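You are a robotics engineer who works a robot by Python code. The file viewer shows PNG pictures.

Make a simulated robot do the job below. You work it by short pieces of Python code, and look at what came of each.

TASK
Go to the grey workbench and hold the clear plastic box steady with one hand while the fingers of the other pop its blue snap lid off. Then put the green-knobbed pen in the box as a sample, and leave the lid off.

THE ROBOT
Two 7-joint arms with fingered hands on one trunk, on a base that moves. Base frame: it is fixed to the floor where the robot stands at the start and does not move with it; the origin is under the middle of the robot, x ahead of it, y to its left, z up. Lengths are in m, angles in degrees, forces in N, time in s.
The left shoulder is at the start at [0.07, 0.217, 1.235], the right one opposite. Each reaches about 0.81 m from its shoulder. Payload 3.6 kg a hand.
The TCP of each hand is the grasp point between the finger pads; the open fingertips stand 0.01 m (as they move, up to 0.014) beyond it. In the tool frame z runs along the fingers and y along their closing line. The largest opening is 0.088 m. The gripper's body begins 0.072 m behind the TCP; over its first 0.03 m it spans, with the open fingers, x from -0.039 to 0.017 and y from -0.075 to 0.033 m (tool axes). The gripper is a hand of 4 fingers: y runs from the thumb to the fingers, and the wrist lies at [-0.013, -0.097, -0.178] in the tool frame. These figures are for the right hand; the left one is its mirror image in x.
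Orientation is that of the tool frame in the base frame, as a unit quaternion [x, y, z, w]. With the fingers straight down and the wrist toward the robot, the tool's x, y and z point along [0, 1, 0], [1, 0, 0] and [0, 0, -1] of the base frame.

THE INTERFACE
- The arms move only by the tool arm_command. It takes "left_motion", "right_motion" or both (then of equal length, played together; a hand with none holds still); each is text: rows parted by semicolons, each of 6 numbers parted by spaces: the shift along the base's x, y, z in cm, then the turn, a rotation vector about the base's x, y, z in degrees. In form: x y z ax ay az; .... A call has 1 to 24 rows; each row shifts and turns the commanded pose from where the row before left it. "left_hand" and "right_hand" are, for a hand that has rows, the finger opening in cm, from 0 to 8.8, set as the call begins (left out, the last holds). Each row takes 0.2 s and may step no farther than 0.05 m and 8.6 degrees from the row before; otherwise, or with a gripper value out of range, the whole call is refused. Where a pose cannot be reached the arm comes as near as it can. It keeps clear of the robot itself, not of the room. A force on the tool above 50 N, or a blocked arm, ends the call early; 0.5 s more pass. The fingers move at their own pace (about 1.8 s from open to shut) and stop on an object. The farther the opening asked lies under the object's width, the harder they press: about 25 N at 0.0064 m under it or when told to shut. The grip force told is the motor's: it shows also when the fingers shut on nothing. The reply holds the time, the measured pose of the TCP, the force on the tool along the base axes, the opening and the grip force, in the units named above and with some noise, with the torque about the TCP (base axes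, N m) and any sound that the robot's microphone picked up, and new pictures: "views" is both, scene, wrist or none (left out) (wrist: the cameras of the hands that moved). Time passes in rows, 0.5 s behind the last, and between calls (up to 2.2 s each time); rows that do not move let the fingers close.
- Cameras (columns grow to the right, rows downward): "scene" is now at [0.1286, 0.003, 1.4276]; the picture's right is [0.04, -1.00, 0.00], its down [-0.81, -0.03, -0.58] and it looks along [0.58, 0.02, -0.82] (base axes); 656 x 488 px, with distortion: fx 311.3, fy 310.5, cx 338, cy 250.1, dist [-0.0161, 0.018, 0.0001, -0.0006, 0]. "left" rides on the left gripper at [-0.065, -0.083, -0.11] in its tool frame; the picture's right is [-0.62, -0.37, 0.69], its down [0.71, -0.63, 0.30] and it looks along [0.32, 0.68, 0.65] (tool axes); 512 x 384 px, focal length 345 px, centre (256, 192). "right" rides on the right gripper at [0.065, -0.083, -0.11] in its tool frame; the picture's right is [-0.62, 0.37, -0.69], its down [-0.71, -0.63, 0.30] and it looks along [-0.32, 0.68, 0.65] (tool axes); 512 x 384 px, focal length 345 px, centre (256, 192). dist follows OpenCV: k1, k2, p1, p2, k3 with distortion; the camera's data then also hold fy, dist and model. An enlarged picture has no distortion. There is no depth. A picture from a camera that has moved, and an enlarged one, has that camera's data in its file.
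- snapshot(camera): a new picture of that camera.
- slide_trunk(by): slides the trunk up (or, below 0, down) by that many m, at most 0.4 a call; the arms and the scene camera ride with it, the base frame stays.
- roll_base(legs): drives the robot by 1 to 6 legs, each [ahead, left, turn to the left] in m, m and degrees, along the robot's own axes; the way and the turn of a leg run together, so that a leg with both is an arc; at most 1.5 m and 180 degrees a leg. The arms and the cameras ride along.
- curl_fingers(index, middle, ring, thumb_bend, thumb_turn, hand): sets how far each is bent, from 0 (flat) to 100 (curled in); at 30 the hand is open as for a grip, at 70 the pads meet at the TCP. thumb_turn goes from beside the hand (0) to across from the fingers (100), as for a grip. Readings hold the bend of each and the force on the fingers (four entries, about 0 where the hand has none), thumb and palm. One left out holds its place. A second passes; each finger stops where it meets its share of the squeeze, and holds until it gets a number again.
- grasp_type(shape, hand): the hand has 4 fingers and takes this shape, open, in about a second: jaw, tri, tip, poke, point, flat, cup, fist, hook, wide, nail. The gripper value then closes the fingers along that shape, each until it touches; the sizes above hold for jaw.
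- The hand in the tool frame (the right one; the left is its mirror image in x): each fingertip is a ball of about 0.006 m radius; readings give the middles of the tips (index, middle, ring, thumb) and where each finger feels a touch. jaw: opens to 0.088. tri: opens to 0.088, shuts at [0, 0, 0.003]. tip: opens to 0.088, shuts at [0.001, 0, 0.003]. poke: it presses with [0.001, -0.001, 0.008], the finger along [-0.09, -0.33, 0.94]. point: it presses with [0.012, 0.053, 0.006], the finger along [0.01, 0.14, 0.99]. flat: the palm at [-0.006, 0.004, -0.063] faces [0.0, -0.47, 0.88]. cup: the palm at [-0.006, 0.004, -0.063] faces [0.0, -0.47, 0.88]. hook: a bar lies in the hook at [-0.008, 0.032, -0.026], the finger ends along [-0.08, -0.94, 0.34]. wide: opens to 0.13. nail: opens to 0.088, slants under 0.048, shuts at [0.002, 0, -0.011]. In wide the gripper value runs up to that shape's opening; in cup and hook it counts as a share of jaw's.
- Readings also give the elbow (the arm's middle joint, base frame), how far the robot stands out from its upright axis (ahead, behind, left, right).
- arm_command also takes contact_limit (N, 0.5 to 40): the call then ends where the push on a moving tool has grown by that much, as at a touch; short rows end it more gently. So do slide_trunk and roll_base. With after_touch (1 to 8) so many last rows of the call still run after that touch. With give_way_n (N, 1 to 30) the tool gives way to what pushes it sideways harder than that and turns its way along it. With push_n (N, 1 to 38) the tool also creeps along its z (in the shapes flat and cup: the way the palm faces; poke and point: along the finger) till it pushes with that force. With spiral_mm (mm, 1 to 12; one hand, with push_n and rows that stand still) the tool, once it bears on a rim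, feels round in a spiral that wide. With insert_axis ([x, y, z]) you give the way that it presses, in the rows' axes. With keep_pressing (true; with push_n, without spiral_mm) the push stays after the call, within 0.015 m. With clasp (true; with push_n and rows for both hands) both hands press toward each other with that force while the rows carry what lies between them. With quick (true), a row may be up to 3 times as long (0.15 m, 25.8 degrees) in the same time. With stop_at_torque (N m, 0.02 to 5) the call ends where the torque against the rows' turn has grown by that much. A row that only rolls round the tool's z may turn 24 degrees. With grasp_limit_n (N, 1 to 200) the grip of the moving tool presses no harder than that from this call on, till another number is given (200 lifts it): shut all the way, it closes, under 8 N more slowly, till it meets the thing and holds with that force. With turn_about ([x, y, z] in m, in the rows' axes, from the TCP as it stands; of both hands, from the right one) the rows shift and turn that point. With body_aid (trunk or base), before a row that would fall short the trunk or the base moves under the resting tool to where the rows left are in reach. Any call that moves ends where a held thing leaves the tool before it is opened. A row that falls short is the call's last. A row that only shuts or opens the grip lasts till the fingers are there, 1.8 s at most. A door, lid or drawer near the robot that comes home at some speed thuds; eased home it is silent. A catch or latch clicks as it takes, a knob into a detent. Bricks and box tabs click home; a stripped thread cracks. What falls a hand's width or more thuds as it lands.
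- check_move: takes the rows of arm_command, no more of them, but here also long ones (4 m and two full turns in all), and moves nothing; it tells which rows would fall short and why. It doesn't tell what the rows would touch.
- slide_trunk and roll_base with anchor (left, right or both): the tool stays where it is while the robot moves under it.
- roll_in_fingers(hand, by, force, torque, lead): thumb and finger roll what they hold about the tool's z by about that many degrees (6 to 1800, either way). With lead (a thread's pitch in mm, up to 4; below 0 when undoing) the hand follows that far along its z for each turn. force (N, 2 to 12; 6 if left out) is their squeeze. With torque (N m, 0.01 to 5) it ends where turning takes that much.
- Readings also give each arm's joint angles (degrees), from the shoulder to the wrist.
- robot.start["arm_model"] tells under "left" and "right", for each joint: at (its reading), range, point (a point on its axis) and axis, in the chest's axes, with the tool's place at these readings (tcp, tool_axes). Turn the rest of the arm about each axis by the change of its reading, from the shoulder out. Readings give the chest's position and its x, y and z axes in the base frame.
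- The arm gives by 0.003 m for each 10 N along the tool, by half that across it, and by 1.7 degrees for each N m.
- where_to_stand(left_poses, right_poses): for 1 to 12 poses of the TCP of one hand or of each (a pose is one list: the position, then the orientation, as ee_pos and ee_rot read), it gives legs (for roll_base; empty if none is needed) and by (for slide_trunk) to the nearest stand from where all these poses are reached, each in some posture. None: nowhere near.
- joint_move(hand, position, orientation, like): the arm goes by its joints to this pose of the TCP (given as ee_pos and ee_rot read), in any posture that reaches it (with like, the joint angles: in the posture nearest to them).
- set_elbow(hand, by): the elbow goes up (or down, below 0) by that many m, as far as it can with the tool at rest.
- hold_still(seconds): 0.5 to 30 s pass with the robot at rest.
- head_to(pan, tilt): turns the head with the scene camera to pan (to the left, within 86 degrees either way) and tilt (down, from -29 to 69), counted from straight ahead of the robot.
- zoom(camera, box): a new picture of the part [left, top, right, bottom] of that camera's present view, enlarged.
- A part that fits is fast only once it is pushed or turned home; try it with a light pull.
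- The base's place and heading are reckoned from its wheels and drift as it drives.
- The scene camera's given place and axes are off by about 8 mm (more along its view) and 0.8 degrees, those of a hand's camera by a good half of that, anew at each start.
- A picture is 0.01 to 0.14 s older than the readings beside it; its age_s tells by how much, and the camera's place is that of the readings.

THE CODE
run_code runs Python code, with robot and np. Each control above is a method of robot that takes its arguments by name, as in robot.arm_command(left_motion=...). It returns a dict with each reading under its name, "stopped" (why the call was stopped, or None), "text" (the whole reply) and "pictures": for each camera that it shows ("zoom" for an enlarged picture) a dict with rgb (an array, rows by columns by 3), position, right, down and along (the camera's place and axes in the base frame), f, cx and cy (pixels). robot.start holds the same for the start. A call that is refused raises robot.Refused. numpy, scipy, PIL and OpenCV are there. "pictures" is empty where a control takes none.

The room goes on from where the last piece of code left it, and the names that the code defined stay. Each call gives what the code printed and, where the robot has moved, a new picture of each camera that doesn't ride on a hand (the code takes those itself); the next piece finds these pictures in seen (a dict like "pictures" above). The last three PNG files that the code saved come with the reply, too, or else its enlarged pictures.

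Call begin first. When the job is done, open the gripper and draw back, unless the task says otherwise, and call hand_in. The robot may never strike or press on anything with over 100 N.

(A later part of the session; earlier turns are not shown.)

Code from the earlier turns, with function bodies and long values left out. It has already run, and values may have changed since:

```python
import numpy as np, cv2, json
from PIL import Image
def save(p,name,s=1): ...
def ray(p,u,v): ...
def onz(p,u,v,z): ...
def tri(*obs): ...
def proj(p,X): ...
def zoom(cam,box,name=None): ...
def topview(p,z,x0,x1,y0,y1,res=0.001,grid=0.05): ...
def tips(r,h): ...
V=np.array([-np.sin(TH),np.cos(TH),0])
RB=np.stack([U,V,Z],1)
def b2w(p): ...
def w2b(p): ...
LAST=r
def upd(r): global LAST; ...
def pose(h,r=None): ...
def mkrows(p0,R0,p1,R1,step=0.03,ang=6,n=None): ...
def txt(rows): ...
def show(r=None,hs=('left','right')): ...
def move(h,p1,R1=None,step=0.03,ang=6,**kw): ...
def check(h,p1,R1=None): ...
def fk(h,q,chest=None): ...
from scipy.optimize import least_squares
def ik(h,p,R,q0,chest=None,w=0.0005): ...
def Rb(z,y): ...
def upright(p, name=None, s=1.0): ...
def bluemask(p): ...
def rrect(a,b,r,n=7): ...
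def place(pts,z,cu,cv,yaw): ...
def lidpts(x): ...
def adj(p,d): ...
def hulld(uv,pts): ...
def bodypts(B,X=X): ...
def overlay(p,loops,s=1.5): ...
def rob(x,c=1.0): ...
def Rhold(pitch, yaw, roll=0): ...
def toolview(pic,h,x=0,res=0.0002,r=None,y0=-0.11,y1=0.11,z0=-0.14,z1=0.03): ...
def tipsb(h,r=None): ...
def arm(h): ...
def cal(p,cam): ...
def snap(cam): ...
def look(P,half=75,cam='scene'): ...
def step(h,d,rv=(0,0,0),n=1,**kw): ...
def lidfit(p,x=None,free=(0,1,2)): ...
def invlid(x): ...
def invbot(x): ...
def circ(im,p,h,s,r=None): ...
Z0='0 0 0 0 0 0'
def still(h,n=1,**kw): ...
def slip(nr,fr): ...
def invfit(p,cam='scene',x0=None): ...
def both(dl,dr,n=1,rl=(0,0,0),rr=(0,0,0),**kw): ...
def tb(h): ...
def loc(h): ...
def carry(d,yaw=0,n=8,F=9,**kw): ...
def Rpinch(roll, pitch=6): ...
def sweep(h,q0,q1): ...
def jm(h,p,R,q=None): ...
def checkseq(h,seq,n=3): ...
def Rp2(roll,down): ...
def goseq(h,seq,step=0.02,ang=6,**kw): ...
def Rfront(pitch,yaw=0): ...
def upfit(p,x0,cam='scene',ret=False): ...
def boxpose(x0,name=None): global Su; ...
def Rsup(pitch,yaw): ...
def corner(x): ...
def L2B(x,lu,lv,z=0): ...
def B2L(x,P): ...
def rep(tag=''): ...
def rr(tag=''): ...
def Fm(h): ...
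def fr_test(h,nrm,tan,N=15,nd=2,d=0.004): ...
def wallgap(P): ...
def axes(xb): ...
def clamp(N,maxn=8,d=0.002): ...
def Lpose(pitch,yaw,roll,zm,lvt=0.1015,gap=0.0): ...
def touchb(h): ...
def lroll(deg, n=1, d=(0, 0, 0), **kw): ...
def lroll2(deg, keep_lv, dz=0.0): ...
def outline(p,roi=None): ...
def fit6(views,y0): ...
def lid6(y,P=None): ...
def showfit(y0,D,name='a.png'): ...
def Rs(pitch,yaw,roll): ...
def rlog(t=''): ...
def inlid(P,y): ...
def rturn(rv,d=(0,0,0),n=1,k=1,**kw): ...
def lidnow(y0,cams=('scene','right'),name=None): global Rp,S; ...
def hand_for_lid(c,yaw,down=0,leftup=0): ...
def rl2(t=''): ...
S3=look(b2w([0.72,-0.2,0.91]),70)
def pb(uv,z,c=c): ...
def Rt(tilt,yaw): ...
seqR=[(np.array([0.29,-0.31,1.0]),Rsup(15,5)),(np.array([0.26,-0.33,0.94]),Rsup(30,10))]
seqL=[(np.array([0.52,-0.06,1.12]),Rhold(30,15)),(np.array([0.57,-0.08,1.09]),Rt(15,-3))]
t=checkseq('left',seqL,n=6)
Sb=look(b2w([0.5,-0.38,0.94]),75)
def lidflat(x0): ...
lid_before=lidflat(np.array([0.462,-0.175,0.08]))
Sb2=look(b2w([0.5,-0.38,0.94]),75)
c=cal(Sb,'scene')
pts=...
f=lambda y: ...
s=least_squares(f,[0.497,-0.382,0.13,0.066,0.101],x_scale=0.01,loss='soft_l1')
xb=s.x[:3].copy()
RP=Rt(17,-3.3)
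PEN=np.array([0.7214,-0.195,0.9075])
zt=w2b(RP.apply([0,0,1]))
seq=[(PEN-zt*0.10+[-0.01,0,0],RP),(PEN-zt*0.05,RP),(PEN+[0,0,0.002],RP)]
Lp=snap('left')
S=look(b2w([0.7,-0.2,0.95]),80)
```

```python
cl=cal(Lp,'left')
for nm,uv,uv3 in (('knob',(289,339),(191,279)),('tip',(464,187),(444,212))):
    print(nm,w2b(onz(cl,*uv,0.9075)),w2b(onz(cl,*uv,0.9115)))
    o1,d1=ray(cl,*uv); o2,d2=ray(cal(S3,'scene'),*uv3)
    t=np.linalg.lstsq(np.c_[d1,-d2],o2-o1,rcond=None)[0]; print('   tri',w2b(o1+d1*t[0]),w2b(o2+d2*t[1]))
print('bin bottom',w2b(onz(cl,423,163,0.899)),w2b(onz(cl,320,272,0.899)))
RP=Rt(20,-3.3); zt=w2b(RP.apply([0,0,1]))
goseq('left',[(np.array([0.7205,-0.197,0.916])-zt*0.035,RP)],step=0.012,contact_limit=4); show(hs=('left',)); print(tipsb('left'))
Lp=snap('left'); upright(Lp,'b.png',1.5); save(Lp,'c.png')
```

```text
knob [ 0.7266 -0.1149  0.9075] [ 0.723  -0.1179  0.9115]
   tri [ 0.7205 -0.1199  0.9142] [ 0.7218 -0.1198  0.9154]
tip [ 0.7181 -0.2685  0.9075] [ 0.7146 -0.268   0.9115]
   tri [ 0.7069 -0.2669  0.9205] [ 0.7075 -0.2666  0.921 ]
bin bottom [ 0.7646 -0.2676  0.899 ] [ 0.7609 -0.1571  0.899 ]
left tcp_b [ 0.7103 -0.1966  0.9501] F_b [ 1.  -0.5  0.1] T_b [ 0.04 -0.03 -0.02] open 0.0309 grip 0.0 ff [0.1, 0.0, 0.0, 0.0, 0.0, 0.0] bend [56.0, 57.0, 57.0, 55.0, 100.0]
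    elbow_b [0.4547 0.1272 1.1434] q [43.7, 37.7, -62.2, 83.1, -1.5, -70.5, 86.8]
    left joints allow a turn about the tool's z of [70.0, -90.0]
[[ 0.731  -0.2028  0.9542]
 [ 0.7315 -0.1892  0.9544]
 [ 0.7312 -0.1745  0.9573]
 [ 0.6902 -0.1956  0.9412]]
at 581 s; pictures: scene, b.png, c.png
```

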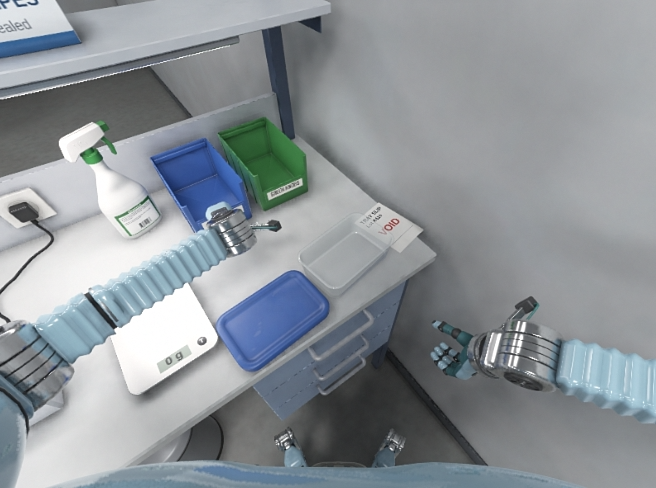

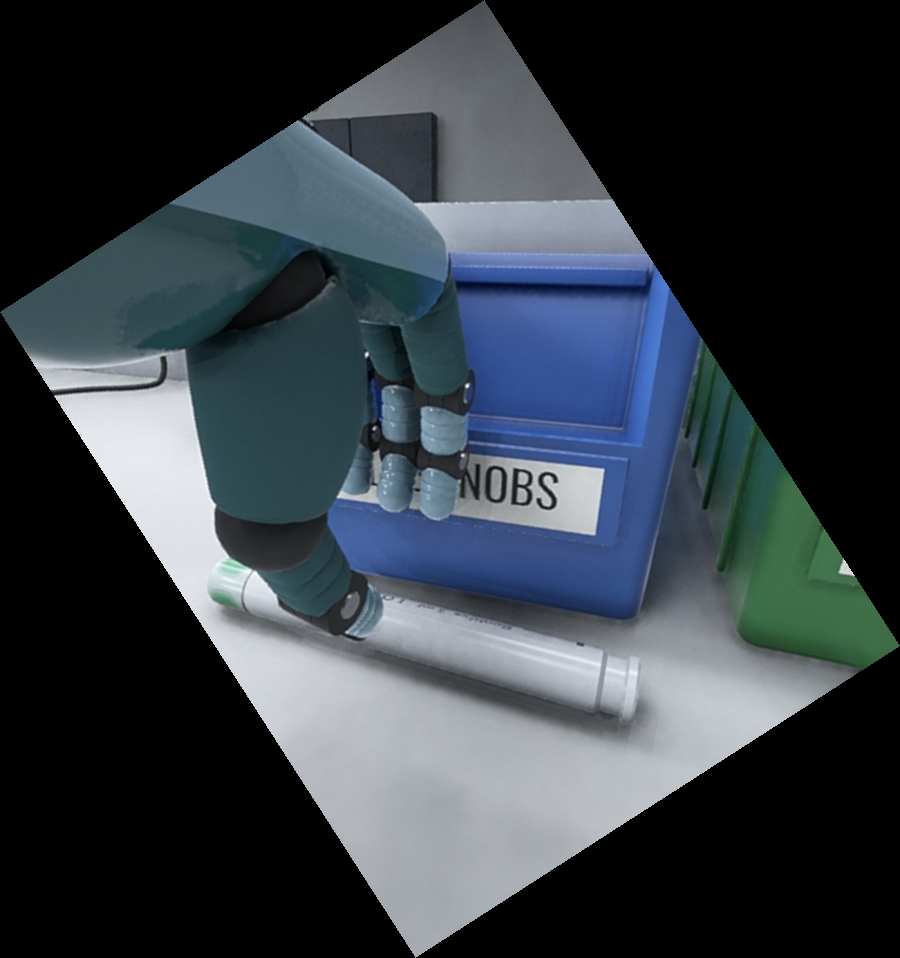

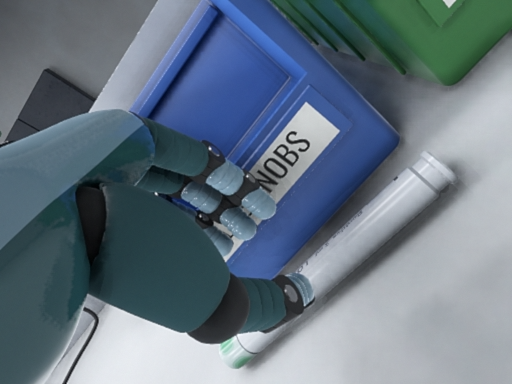

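```python
cl2=cal(Lp,'left'); E=[]
for nm,uv,uv2 in (('knob',(289,339),(229,358)),('tip',(464,187),(441,168))):
    print(nm,w2b(onz(cl2,*uv2,0.9075))); E.append(w2b(onz(cl2,*uv2,0.9085)))
    o1,d1=ray(cl,*uv); o2,d2=ray(cl2,*uv2)
    t=np.linalg.lstsq(np.c_[d1,-d2],o2-o1,rcond=None)[0]; print('   tri',w2b(o1+d1*t[0]),w2b(o2+d2*t[1]))
Mp=(E[0]+E[1])/2; print(Mp)
def ll(t=''): print(t,LAST['clock'],LAST.get('stopped'),tb('left'),'ff',LAST['left_finger forces'],'F',Fm('left').round(1),'open',LAST['left_opening'],'grip',LAST['left_grip_force'],LAST.get('left_touch'))
p=tb('left')
step('left',[Mp[0]-0.003-p[0],Mp[1]-0.003-p[1],0.932-p[2]],n=6); ll('in')
for i in range(5):
    if max(LAST['left_finger forces'])>0.35: break
    dz=max(-0.004,0.9068-tipsb('left')[3,2])
    if dz>-0.0007: break
    step('left',[0,0,dz],n=2); ll('down')
print(tipsb('left'))
Lp=snap('left'); upright(Lp,'b.png',1.5)
```

```text
knob [ 0.7271 -0.1113  0.9075]
   tri [ 0.719  -0.1212  0.9159] [ 0.7179 -0.1206  0.9154]
tip [ 0.7166 -0.2671  0.9075]
   tri [ 0.7244 -0.2693  0.9001] [ 0.7245 -0.2681  0.9001]
[ 0.7207 -0.1897  0.9085]
in 582.1 None [ 0.7159 -0.1925  0.9313] ff [0.0, 0.0, 0.0, 0.0, 0.0, 0.0] F [-0.6  0.5 -0.8] open 0.0309 grip 0.1 None
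down 583.0 None [ 0.7154 -0.1921  0.927 ] ff [0.0, 0.0, 0.0, 0.0, 0.1, 0.1] F [0.3 0.2 0.2] open 0.0309 grip 0.0 None
down 583.7 None [ 0.7163 -0.1921  0.9229] ff [0.0, 0.0, 0.1, 0.0, 0.0, 0.0] F [-0.8 -0.3 -0.7] open 0.0309 grip 0.1 None
down 584.5 None [ 0.7172 -0.1921  0.9192] ff [0.0, 0.0, 0.1, 0.1, 0.0, 0.0] F [ 0.2 -0.2 -0.2] open 0.0309 grip 0.1 None
down 585.4 None [ 0.7176 -0.193   0.9162] ff [0.0, 0.1, 0.1, 0.0, 3.3, 0.1] F [-1.8 -0.1  3.2] open 0.0299 grip 0.0 [None, None, None, [-0.0025, -0.0238, 0.0099]]
[[ 0.7383 -0.1992  0.9203]
 [ 0.7388 -0.1856  0.9205]
 [ 0.7385 -0.1709  0.9234]
 [ 0.6987 -0.1921  0.9074]]
at 585 s; pictures: scene, b.png
```

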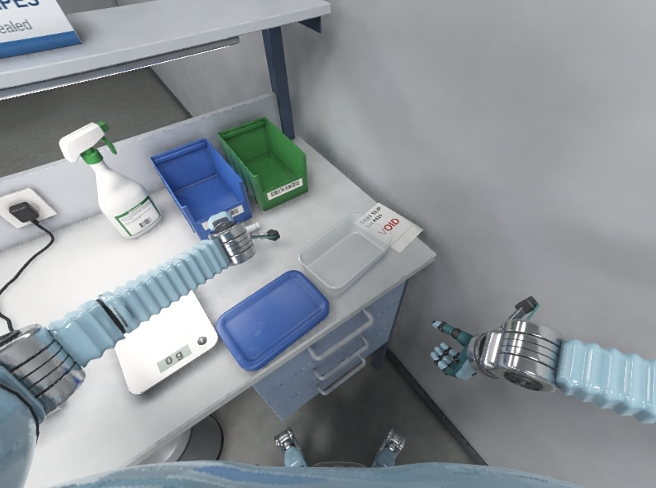

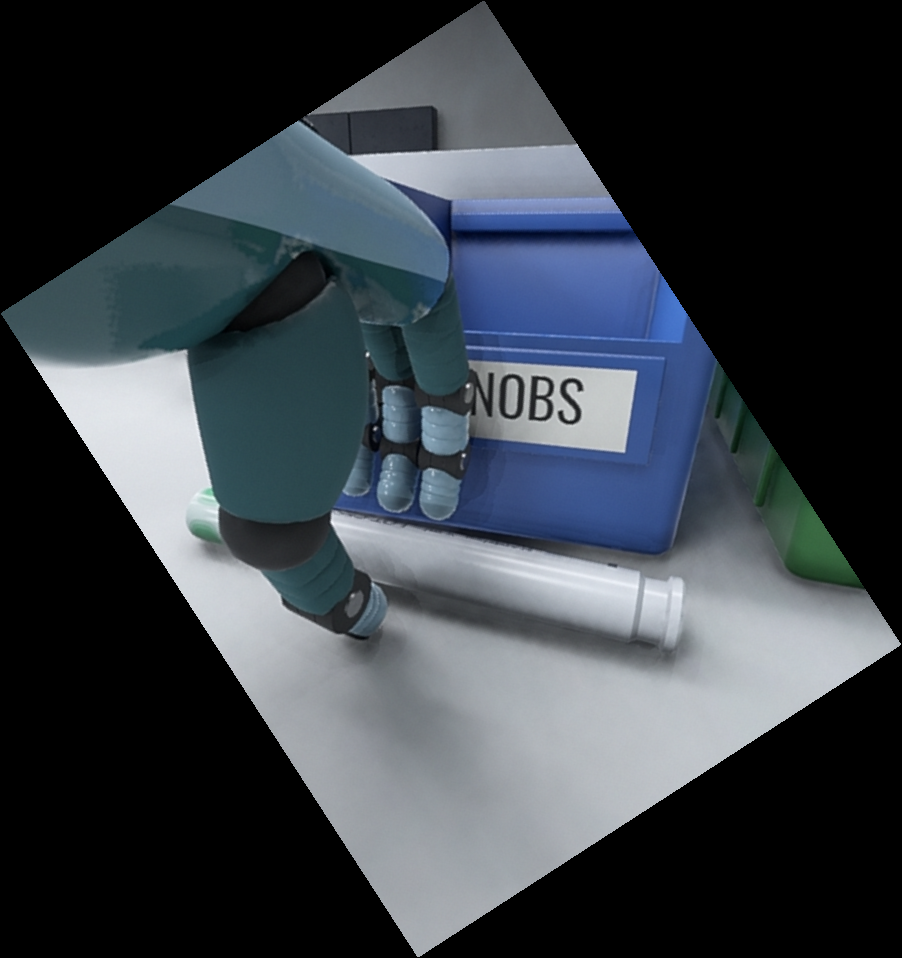

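```python
def lturn(rv,d=(0,0,0),n=1,k=3,**kw):
    p,R=pose('left'); piv=R.apply(tips(LAST,'left')[k])
    return step('left',np.array(d,float),rv=rv,n=n,turn_about=[float(x) for x in piv],**kw)
lturn(V*7,d=[-0.001,0,0.0018],n=4); ll('tilt'); print(tipsb('left'))
lturn(V*3,d=[-0.008,0,0.0],n=5); ll('drag'); print(tipsb('left'))
lturn(V*6,d=[-0.012,0,0.0],n=7); ll('drag'); print(tipsb('left'))
Lp=snap('left'); upright(Lp,'b.png',1.5); save(Lp,'c.png')
```

```text
tilt 586.6 None [ 0.7169 -0.1925  0.9161] ff [0.0, 0.4, 0.0, 0.0, 0.1, 0.0] F [-1.  -0.2 -0.4] open 0.0304 grip 0.1 [None, [0.0095, 0.0495, -0.0259], None, None]
[[ 0.738  -0.1986  0.9182]
 [ 0.7384 -0.185   0.9178]
 [ 0.7384 -0.1701  0.92  ]
 [ 0.6948 -0.1917  0.9082]]
drag 588.2 None [ 0.7078 -0.1921  0.9137] ff [0.0, 0.0, 0.1, 0.1, 0.0, 0.0] F [-0.4 -0.   0. ] open 0.0301 grip 0.0 None
[[ 0.7289 -0.1981  0.915 ]
 [ 0.7294 -0.1845  0.9143]
 [ 0.7294 -0.1696  0.9162]
 [ 0.6875 -0.1921  0.9072]]
drag 590.2 None [ 0.6964 -0.1908  0.9139] ff [0.1, 0.0, 0.1, 0.1, 0.1, 0.0] F [0.2 0.1 0.5] open 0.0301 grip 0.0 None
[[ 0.7176 -0.1968  0.9134]
 [ 0.7179 -0.1833  0.912 ]
 [ 0.7181 -0.1683  0.9133]
 [ 0.6756 -0.1911  0.9094]]
at 590 s; pictures: scene, b.png, c.png
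```

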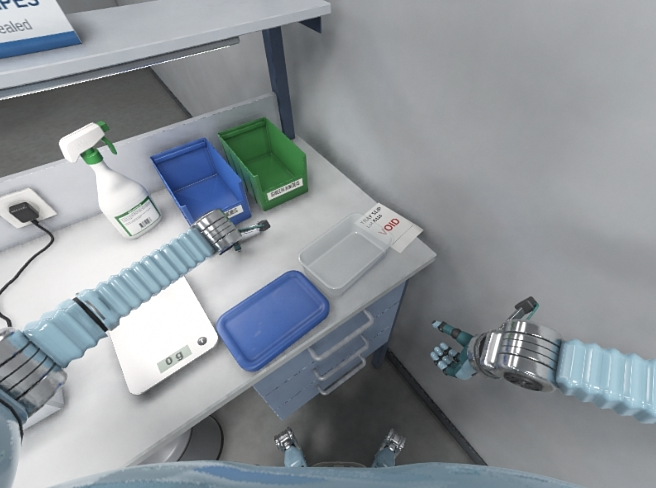

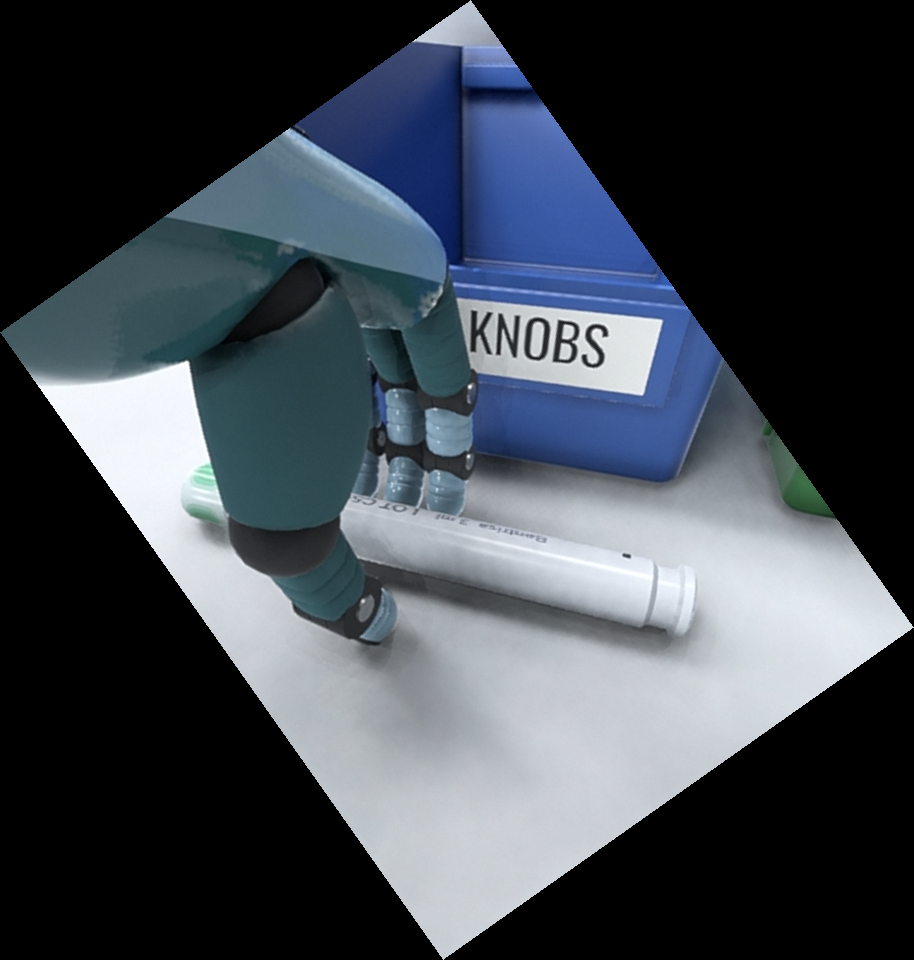

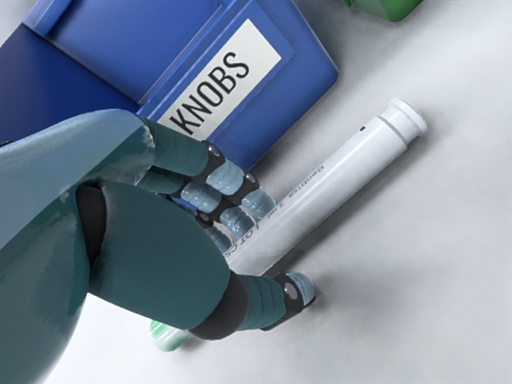

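```python
cl3=cal(Lp,'left')
E=[w2b(onz(cl3,*uv,0.909)) for uv in ((160,340),(413,114))]; print(E,(E[0]+E[1])/2,np.linalg.norm(E[0]-E[1]))
Mp=(E[0]+E[1])/2; p=tb('left')
lturn(V*2.5,d=[Mp[0]-p[0],0,-0.0005],n=3); ll('level'); print(tipsb('left'))
for i in range(3):
    if max(LAST['left_finger forces'])>0.35 or tipsb('left')[:,2].min()<0.9078: break
    step('left',[0,0,-0.001]); ll('down')
print(tipsb('left'))
still('left',4,left_hand=0.0,grasp_limit_n=8); still('left',3); ll('closed'); print(LAST['left_fingertips']); print(tipsb('left'))
Lp=snap('left'); upright(Lp,'b.png',1.5)
```

```text
[array([ 0.7053, -0.1121,  0.909 ]), array([ 0.7027, -0.2689,  0.909 ])] [ 0.704  -0.1905  0.909 ] 0.15686097916042852
level 591.1 None [ 0.706  -0.1907  0.912 ] ff [0.0, 0.1, 0.0, 0.0, 0.0, 0.1] F [-0.4 -0.5 -0.4] open 0.0301 grip 0.0 None
[[ 0.7271 -0.1967  0.9108]
 [ 0.7274 -0.1832  0.9092]
 [ 0.7277 -0.1682  0.9102]
 [ 0.6851 -0.1911  0.9083]]
down 591.5 None [ 0.7061 -0.1907  0.9116] ff [0.0, 0.0, 0.0, 0.0, 2.0, 0.0] F [-0.   0.1  1.4] open 0.0301 grip 0.1 [None, None, None, [0.0048, -0.0221, 0.0089]]
[[ 0.7273 -0.1967  0.9105]
 [ 0.7276 -0.1831  0.9089]
 [ 0.7278 -0.1681  0.9099]
 [ 0.6852 -0.191   0.9078]]
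closed 594.0 None [ 0.7059 -0.1892  0.9114] ff [4.5, 1.7, 1.6, 0.1, 8.0, 0.0] F [0.3 0.2 0.8] open 0.0145 grip 8.1 [[-0.0052, 0.0079, 0.004], [0.0084, 0.0065, 0.0024], [0.0224, 0.0068, 0.0002], [0.0002, -0.0107, 0.0034]]
[[-0.0047, 0.0121, 0.0039], [0.0088, 0.0119, 0.0028], [0.0233, 0.0107, -0.0001], [-0.0007, -0.0154, 0.0017]]
[[ 0.718  -0.1948  0.909 ]
 [ 0.7183 -0.1813  0.9081]
 [ 0.7175 -0.1665  0.9087]
 [ 0.6906 -0.1897  0.9089]]
at 594 s; pictures: scene, b.png
```

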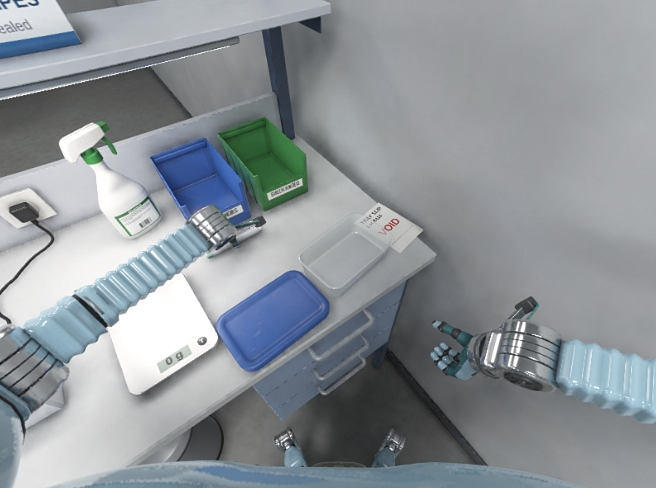

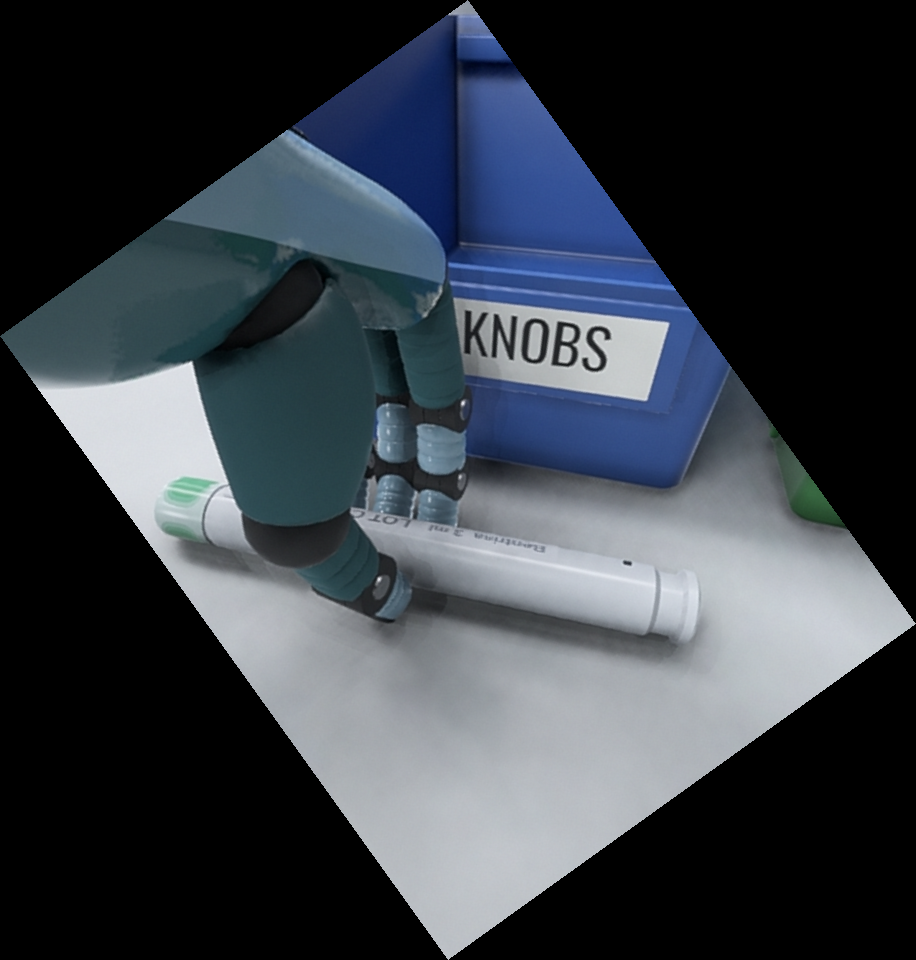

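```python
step('left',[-0.003,0,0.016],n=4); ll('lift')
L1=snap('left')
still('left',6); ll('wait')
L2=snap('left')
Image.fromarray(np.hstack([L1['rgb'],L2['rgb']])).save('b.png')
RBx=Rt(1.5,np.degrees(xb[2])-2.3)
seq=[(np.array([0.66,-0.22,0.95]),Rt(1.5,-1)),(np.array([0.61,-0.27,1.0]),Rt(1.5,2)),(np.array([xb[0],xb[1]+0.002,1.0]),RBx),(np.array([xb[0],xb[1]+0.002,0.915]),RBx)]
print(checkseq('left',seq)[:400])
```

```text
lift 595.1 None [ 0.7019 -0.1899  0.9273] ff [4.4, 1.5, 1.3, 0.0, 7.3, 0.0] F [ 0.8  0.1 -0.7] open 0.0144 grip 8.0 [[-0.0052, 0.0096, 0.0026], [0.0087, 0.0075, 0.0032], [0.0229, 0.0065, 0.0], [-0.0003, -0.0095, 0.0029]]
wait 596.4 None [ 0.7019 -0.1901  0.9272] ff [4.5, 1.6, 1.3, 0.0, 7.4, 0.0] F [ 0.2 -0.1 -0.3] open 0.0144 grip 7.8 [[-0.005, 0.0091, 0.0024], [0.0099, 0.0068, 0.0021], [0.0226, 0.0061, 0.0001], [-0.0005, -0.0098, 0.003]]
every row is in reach
left fingertips at the last pose, as now bent (base frame): [[0.617, -0.139, 0.911], [0.61, -0.127, 0.911], [0.602, -0.115, 0.914], [0.592, -0.149, 0.912]]
at 596 s; pictures: scene, b.png
```

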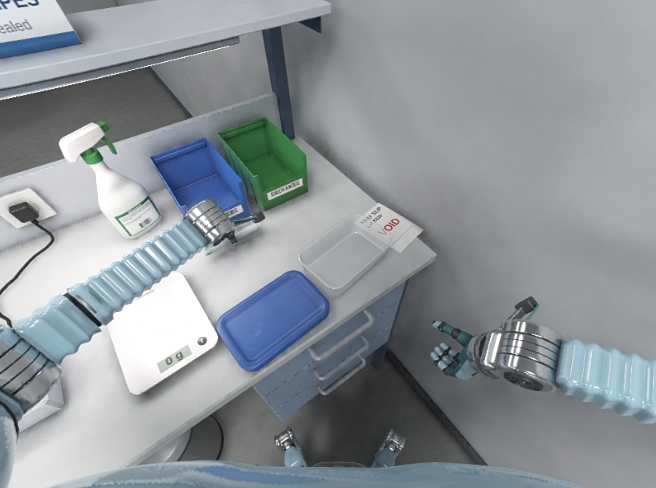

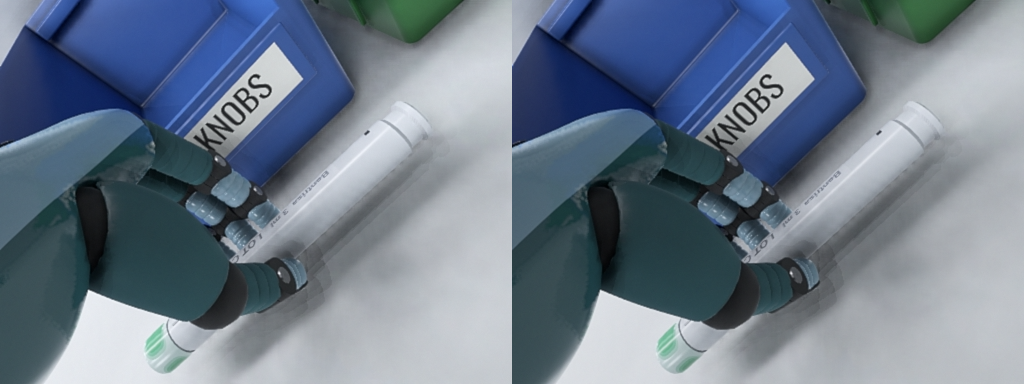

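```python
goseq('left',seq[:3],step=0.018,ang=4); ll('over'); show()
Lp=snap('left'); cl=cal(Lp,'left')
im=overlay(cl,[place(rrect(0.0677,0.103,0.027),0.962,*xb),place(rrect(0.054,0.089,0.02),0.902,*xb)],1.5); Image.fromarray(im).save('b.png')
S=look(b2w([0.5,-0.38,0.97]),95); save(S,'a.png')
p,R=pose('left'); zc=p[2]-0.003
E=[w2b(onz(cl,*uv,zc)) for uv in ((158,360),(414,116))]; print(B2L(xb,np.array(E)))
```

```text
over 600.6 None [ 0.4898 -0.3795  0.9989] ff [4.3, 1.7, 1.4, 0.0, 7.3, 0.1] F [-0.6  0.5 -0.5] open 0.0144 grip 8.2 [[-0.0053, 0.008, 0.0035], [0.0093, 0.0074, 0.0013], [0.0236, 0.0062, 0.0005], [0.0001, -0.0109, 0.0027]]
left tcp_b [ 0.4898 -0.3795  0.9989] F_b [-0.6  0.5 -0.5] T_b [0.03 0.02 0.  ] open 0.0144 grip 8.2 ff [4.3, 1.7, 1.4, 0.0, 7.3, 0.1] bend [64.0, 65.0, 66.0, 62.0, 100.0]
    elbow_b [ 0.4009 -0.0548  1.1591] q [55.2, -0.6, -66.2, 68.6, 10.5, -102.4, 96.1]
right tcp_b [ 0.2297 -0.4     0.9391] F_b [ 0.1 -0.4  0.2] T_b [-0.03 -0.04 -0.03] open 0.044 grip 0.0 ff [0.0, 0.1, 0.0, 0.0, 0.1, 0.0] bend [50.0, 49.0, 49.0, 50.0, 100.0]
    elbow_b [-0.1575 -0.4804  1.2437] q [24.4, 80.2, -66.6, 135.0, 39.3, -48.9, -148.3]
    left_touch [[-0.0053, 0.008, 0.0035], [0.0093, 0.0074, 0.0013], [0.0236, 0.0062, 0.0005], [0.0001, -0.0109, 0.0027]]
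    left joints allow a turn about the tool's z of [160.0, -10.0]
[[ 0.0076  0.0964  0.9959]
 [-0.0046 -0.0734  0.9959]]
at 601 s; pictures: scene, b.png, a.png
```

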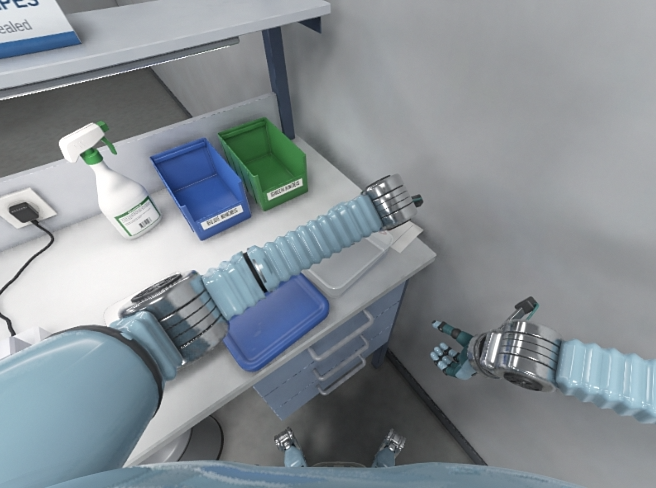

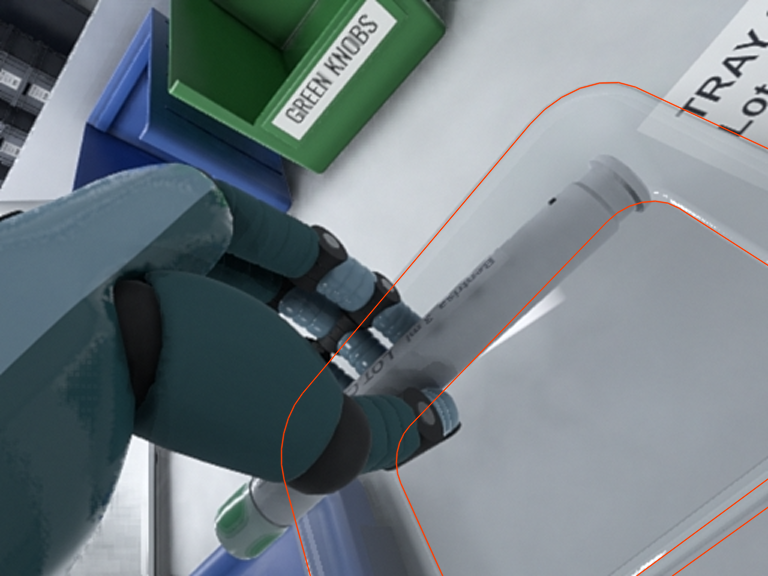

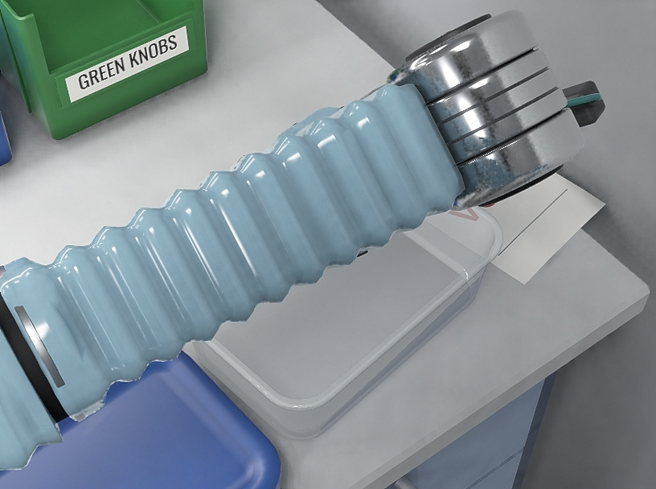

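```python
lu_,lv_=axes(xb)
step('left',-lv_*0.005+[0,0,-0.05],n=7); ll('in')
Lp=snap('left'); save(Lp,'c.png')
if max(abs(Fm('left')))<1.8:
    step('left',[0,0,-0.026],n=7); ll('in')
    for i in range(8):
        step('left',[0,0,-0.0018]); still('left',2); ll('down')
        if Fm('left')[2]>0.6 or tb('left')[2]<0.9135: break
print(B2L(xb,tipsb('left')))
Lp=snap('left'); cl=cal(Lp,'left')
im=overlay(cl,[place(rrect(0.0677,0.103,0.027),0.962,*xb),place(rrect(0.054,0.089,0.02),0.902,*xb)],1.5); Image.fromarray(im).save('b.png')
S=look(b2w([0.5,-0.38,0.95]),80); save(S,'a.png')
```

```text
in 603.0 None [ 0.4943 -0.3825  0.9501] ff [4.4, 1.6, 1.5, 0.0, 7.3, 0.1] F [-0.2 -1.3 -0.9] open 0.0144 grip 7.4 [[-0.0046, 0.0075, 0.0029], [0.0084, 0.0076, 0.0022], [0.0222, 0.0062, -0.0007], [-0.0006, -0.0103, 0.003]]
in 604.9 None [ 0.4922 -0.3837  0.9239] ff [4.2, 1.4, 1.2, 0.0, 6.7, 0.0] F [-0.1  0.3 -0.2] open 0.0137 grip 7.9 [[-0.0046, 0.0075, 0.0033], [0.0092, 0.0069, 0.0035], [0.0237, 0.0065, 0.0003], [0.0, -0.012, 0.0033]]
down 605.9 None [ 0.4929 -0.3846  0.9223] ff [4.3, 1.3, 1.1, 0.0, 6.6, 0.0] F [ 0.1 -0.3 -0.3] open 0.0129 grip 7.5 [[-0.0048, 0.0084, 0.0024], [0.0094, 0.0069, 0.0025], [0.023, 0.0059, 0.0001], [-0.0003, -0.0104, 0.0031]]
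down 607.0 None [ 0.492  -0.383   0.9201] ff [4.6, 1.3, 0.9, 0.1, 6.9, 0.0] F [0.2 0.2 0.3] open 0.0129 grip 7.9 [[-0.0052, 0.0078, 0.0029], [0.009, 0.0067, 0.0024], [0.0224, 0.0065, -0.0001], [-0.0009, -0.0109, 0.0035]]
down 608.0 None [ 0.4932 -0.384   0.9175] ff [4.7, 1.3, 1.0, 0.0, 7.0, 0.0] F [-0.2 -0.1  0.2] open 0.013 grip 7.8 [[-0.0057, 0.0076, 0.003], [0.009, 0.0062, 0.0031], [0.023, 0.0057, -0.0002], [-0.0003, -0.0102, 0.0028]]
down 609.0 None [ 0.4918 -0.3847  0.916 ] ff [4.6, 1.3, 1.0, 0.1, 6.9, 0.0] F [0.3 0.2 0.1] open 0.013 grip 8.0 [[-0.0048, 0.0077, 0.004], [0.0094, 0.0065, 0.0027], [0.0235, 0.0057, -0.0001], [-0.0007, -0.011, 0.0029]]
down 609.9 None [ 0.4919 -0.3843  0.9152] ff [4.8, 1.3, 1.1, 0.1, 7.2, 0.0] F [-0.1 -0.3  2.2] open 0.013 grip 7.4 [[-0.0051, 0.0078, 0.0031], [0.009, 0.0062, 0.0037], [0.0227, 0.006, 0.0006], [0.0005, -0.0107, 0.0028]]
[[ 0.0128 -0.0085  0.9128]
 [ 0.0127  0.005   0.9126]
 [ 0.012   0.0195  0.9155]
 [-0.0144 -0.0036  0.9112]]
at 610 s; pictures: scene, c.png, b.png, a.png
```

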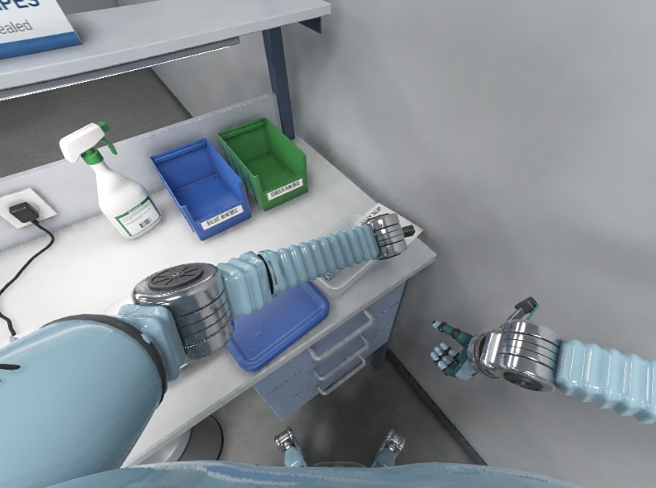

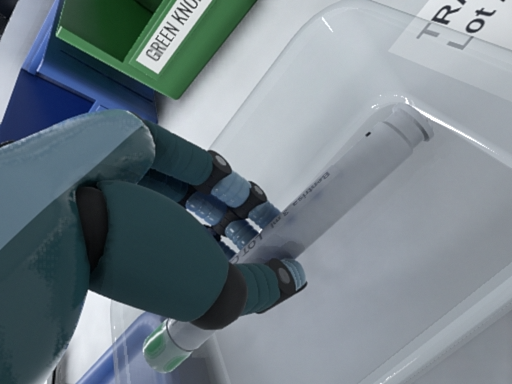

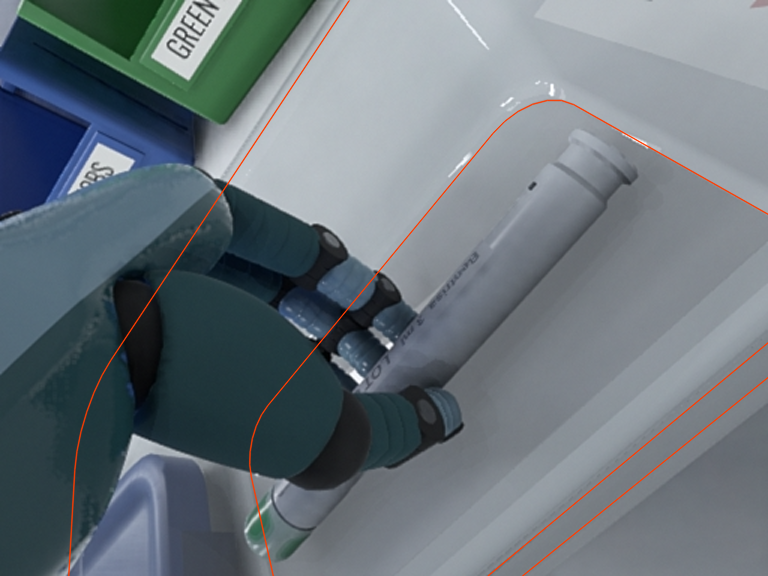

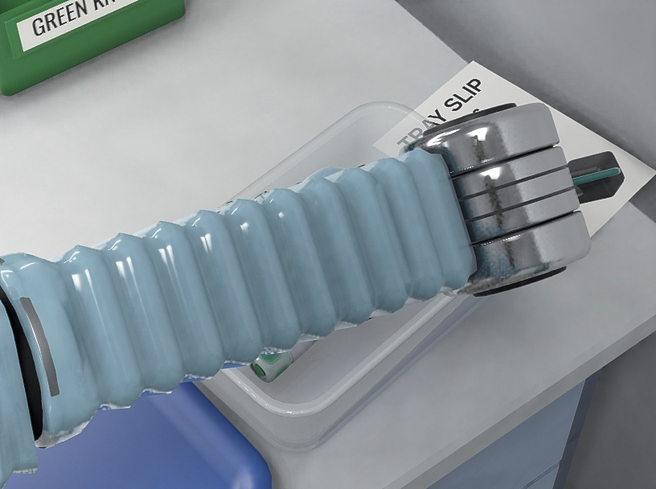

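```python
step('left',[0,0,0.0007])
still('left',3,left_hand=2.7); ll('open')
step('left',[0,0,0.02],n=5); ll('up')
step('left',[0,0,0.09],n=8); ll('up')
Lp=snap('left'); save(Lp,'c.png')
seq2=[(np.array([0.52,-0.2,1.10]),Rt(8,0)),(np.array([0.52,0.02,1.13]),Rt(15,-8))]
t=checkseq('left',seq2); print(t[:200])
if t.startswith('every'): goseq('left',seq2,step=0.025,ang=5)
show()
S=look(b2w([0.49,-0.38,0.93]),70); save(S,'a.png')
S4=look(b2w([0.58,-0.27,0.92]),170); save(S4,'b.png')
```

```text
open 612.0 None [ 0.4918 -0.3843  0.9152] ff [0.1, 0.1, 0.0, 0.1, 0.0, 0.0] F [ 0.1 -0.1  0.1] open 0.0273 grip 0.0 None
up 613.3 None [ 0.4918 -0.3843  0.9378] ff [0.0, 0.1, 0.0, 0.0, 0.0, 0.0] F [ 0.6 -0.5 -0.5] open 0.0273 grip 0.0 None
up 615.3 None [ 0.4919 -0.3851  1.024 ] ff [0.0, 0.0, 0.1, 0.0, 0.1, 0.0] F [ 0.1 -0.3 -0.2] open 0.0273 grip 0.1 None
left hand would fall short: row 5, 6 (row 5: joint 4 at its end (1 is at the shoulder); short by 0.04 m and 2.0 degrees; the last pose is in reach with the trunk moved by -0.25 m; with body_aid the ro
left tcp_b [ 0.4919 -0.3851  1.024 ] F_b [ 0.1 -0.3 -0.2] T_b [0. 0. 0.] open 0.0273 grip 0.1 ff [0.0, 0.0, 0.1, 0.0, 0.1, 0.0] bend [57.0, 58.0, 58.0, 57.0, 100.0]
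    elbow_b [ 0.4257 -0.0605  1.2061] q [68.0, 1.9, -79.2, 68.7, 28.9, -101.3, 103.5]
right tcp_b [ 0.2295 -0.4     0.9391] F_b [-0.1  0.2 -0.9] T_b [ 0.01 -0.03  0.  ] open 0.044 grip 0.0 ff [0.0, 0.0, 0.1, 0.0, 0.1, 0.0] bend [50.0, 49.0, 49.0, 50.0, 100.0]
    elbow_b [-0.1575 -0.4804  1.2437] q [24.5, 80.3, -66.5, 135.2, 39.5, -48.9, -148.3]
    left joints allow a turn about the tool's z of [160.0, -20.0]
at 615 s; pictures: scene, c.png, a.png, b.png
```

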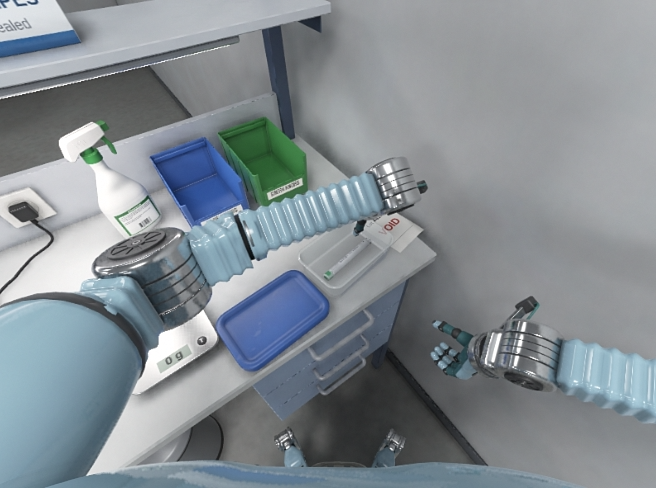

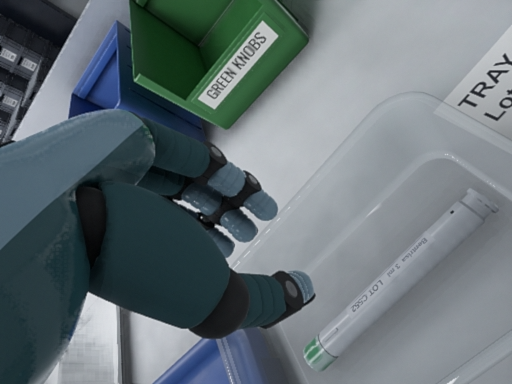

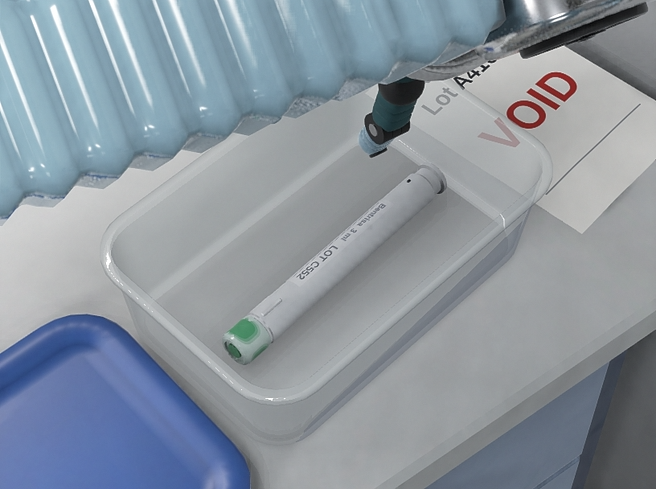

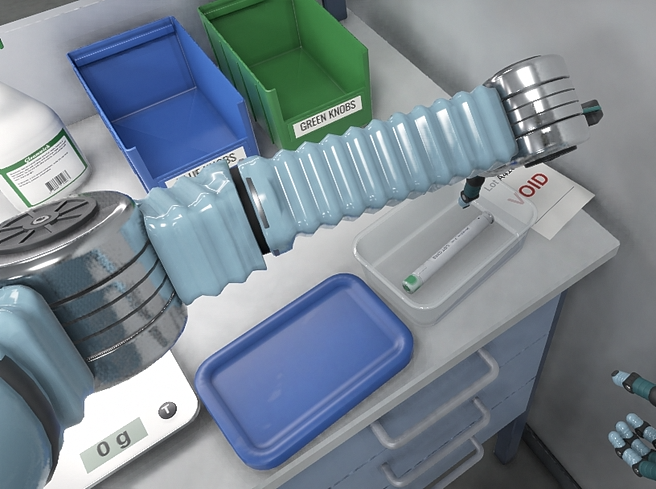

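```python
seq2=[(np.array([0.52,-0.25,1.08]),Rt(8,0)),(np.array([0.57,-0.08,1.11]),Rt(18,-5))]
t=checkseq('left',seq2); print(t[:200])
if t.startswith('every'): goseq('left',seq2,step=0.025,ang=5)
upd(robot.arm_command(left_motion=';'.join([Z0]*3),right_motion=';'.join([Z0]*3),left_hand=8.8,right_hand=8.8))
upd(robot.hold_still(seconds=2)); show()
S4=look(b2w([0.58,-0.33,0.92]),150); save(S4,'b.png')
P0=robot.start['pictures']['scene']; Image.fromarray(P0['rgb']).save('c.png')
```

```text
every row is in reach
left fingertips at the last pose, as now bent (base frame): [[0.571, 0.167, 1.113], [0.566, 0.181, 1.114], [0.562, 0.194, 1.117], [0.534, 0.159, 1.101]]
left tcp_b [ 0.5708 -0.0779  1.1129] F_b [-1.   0.7 -0.4] T_b [-0.05  0.02  0.01] open 0.0848 grip 0.1 ff [0.0, 0.0, 0.0, 0.1, 0.0, 0.0] bend [31.0, 30.0, 30.0, 30.0, 97.0]
    elbow_b [0.4542 0.2663 1.2731] q [64.7, 76.5, -77.0, 140.4, 22.8, -92.3, 95.5]
right tcp_b [ 0.2296 -0.4001  0.9391] F_b [-0.3 -0.2  0.2] T_b [0.   0.   0.04] open 0.0823 grip 0.1 ff [0.1, 0.0, 0.0, 0.0, 0.0, 0.0] bend [31.0, 30.0, 30.0, 33.0, 98.0]
    elbow_b [-0.1571 -0.4824  1.2477] q [24.3, 80.1, -66.7, 134.8, 39.1, -48.8, -148.3]
    left_mean force [0.22, -0.01, 0.02]
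    right_mean force [-0.13, 0.04, 0.06]
at 626 s; pictures: scene, b.png, c.png
```

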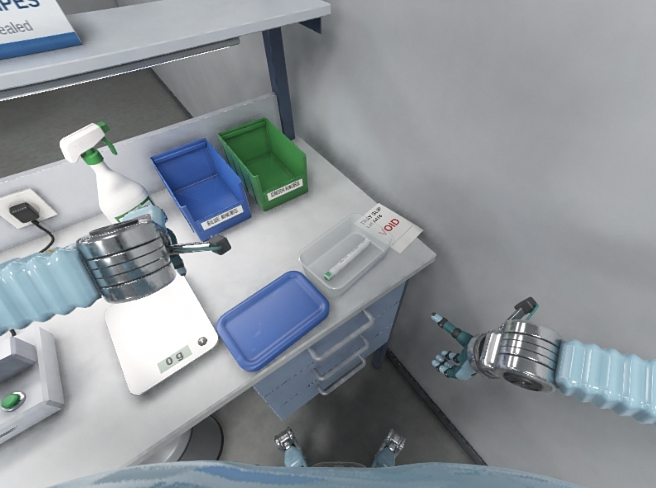

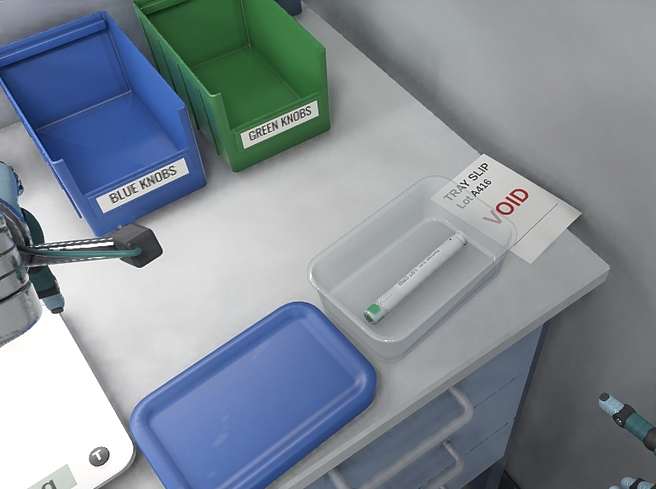

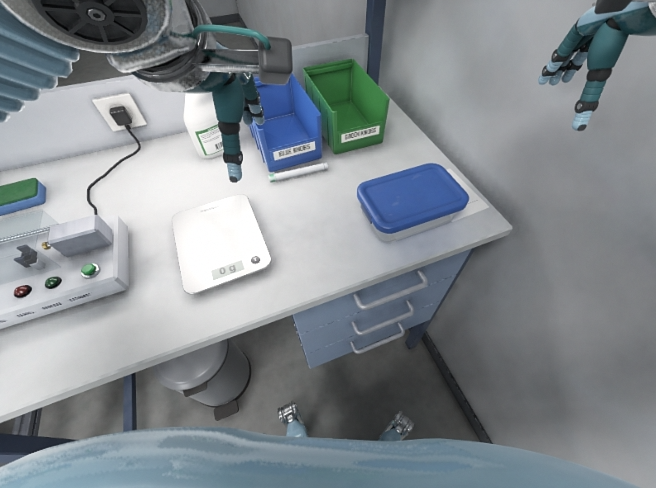

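```python
def tvb(p,z=0.903,u0=0.36,u1=0.86,v0=-0.66,v1=0.14,res=0.001):
    us=np.arange(u1,u0,-res);vs=np.arange(v1,v0,-res);Uu,Vv=np.meshgrid(us,vs,indexing='ij')
    uv=proj(cal(p,'scene'),np.stack([Uu.ravel(),Vv.ravel(),np.full(Uu.size,z)],1)@RB.T).astype(np.float32)
    im=cv2.remap(np.ascontiguousarray(p['rgb']),uv[:,0].reshape(Uu.shape),uv[:,1].reshape(Uu.shape),cv2.INTER_CUBIC)
    for u in np.arange(0.4,u1,0.1): r=int((u1-u)/res); cv2.line(im,(0,r),(im.shape[1],r),(255,255,0),1); cv2.putText(im,'%.1f'%u,(2,r-2),0,0.4,(255,0,0),1)
    for v in np.arange(-0.6,v1,0.1): c_=int((v1-v)/res); cv2.line(im,(c_,0),(c_,im.shape[0]),(255,255,0),1); cv2.putText(im,'%.1f'%v,(c_+2,12),0,0.4,(255,0,0),1)
    return im
Sn=snap('scene')
Image.fromarray(np.vstack([tvb(P0),tvb(Sn)])).save('a.png')
c4=cal(S4,'scene'); c0=cal(P0,'scene')
print('slip now',[w2b(onz(c4,*uv,0.903)).round(3).tolist() for uv in ((431,198),(480,153),(581,211),(531,263))])
print('slip start',[w2b(onz(c0,*uv,0.903)).round(3).tolist() for uv in ((451,167),(489,208),(453,221))])
print('blue bin now',[w2b(onz(c4,*uv,0.903)).round(3).tolist() for uv in ((98,238),(207,184))])
```

```text
slip now [[0.581, -0.476, 0.903], [0.606, -0.576, 0.903], [0.459, -0.607, 0.903], [0.437, -0.505, 0.903]]
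slip start [[0.603, -0.564, 0.903], [0.448, -0.563, 0.903], [0.446, -0.463, 0.903]]
blue bin now [[0.758, -0.128, 0.903], [0.763, -0.268, 0.903]]
at 626 s; pictures: a.png
```

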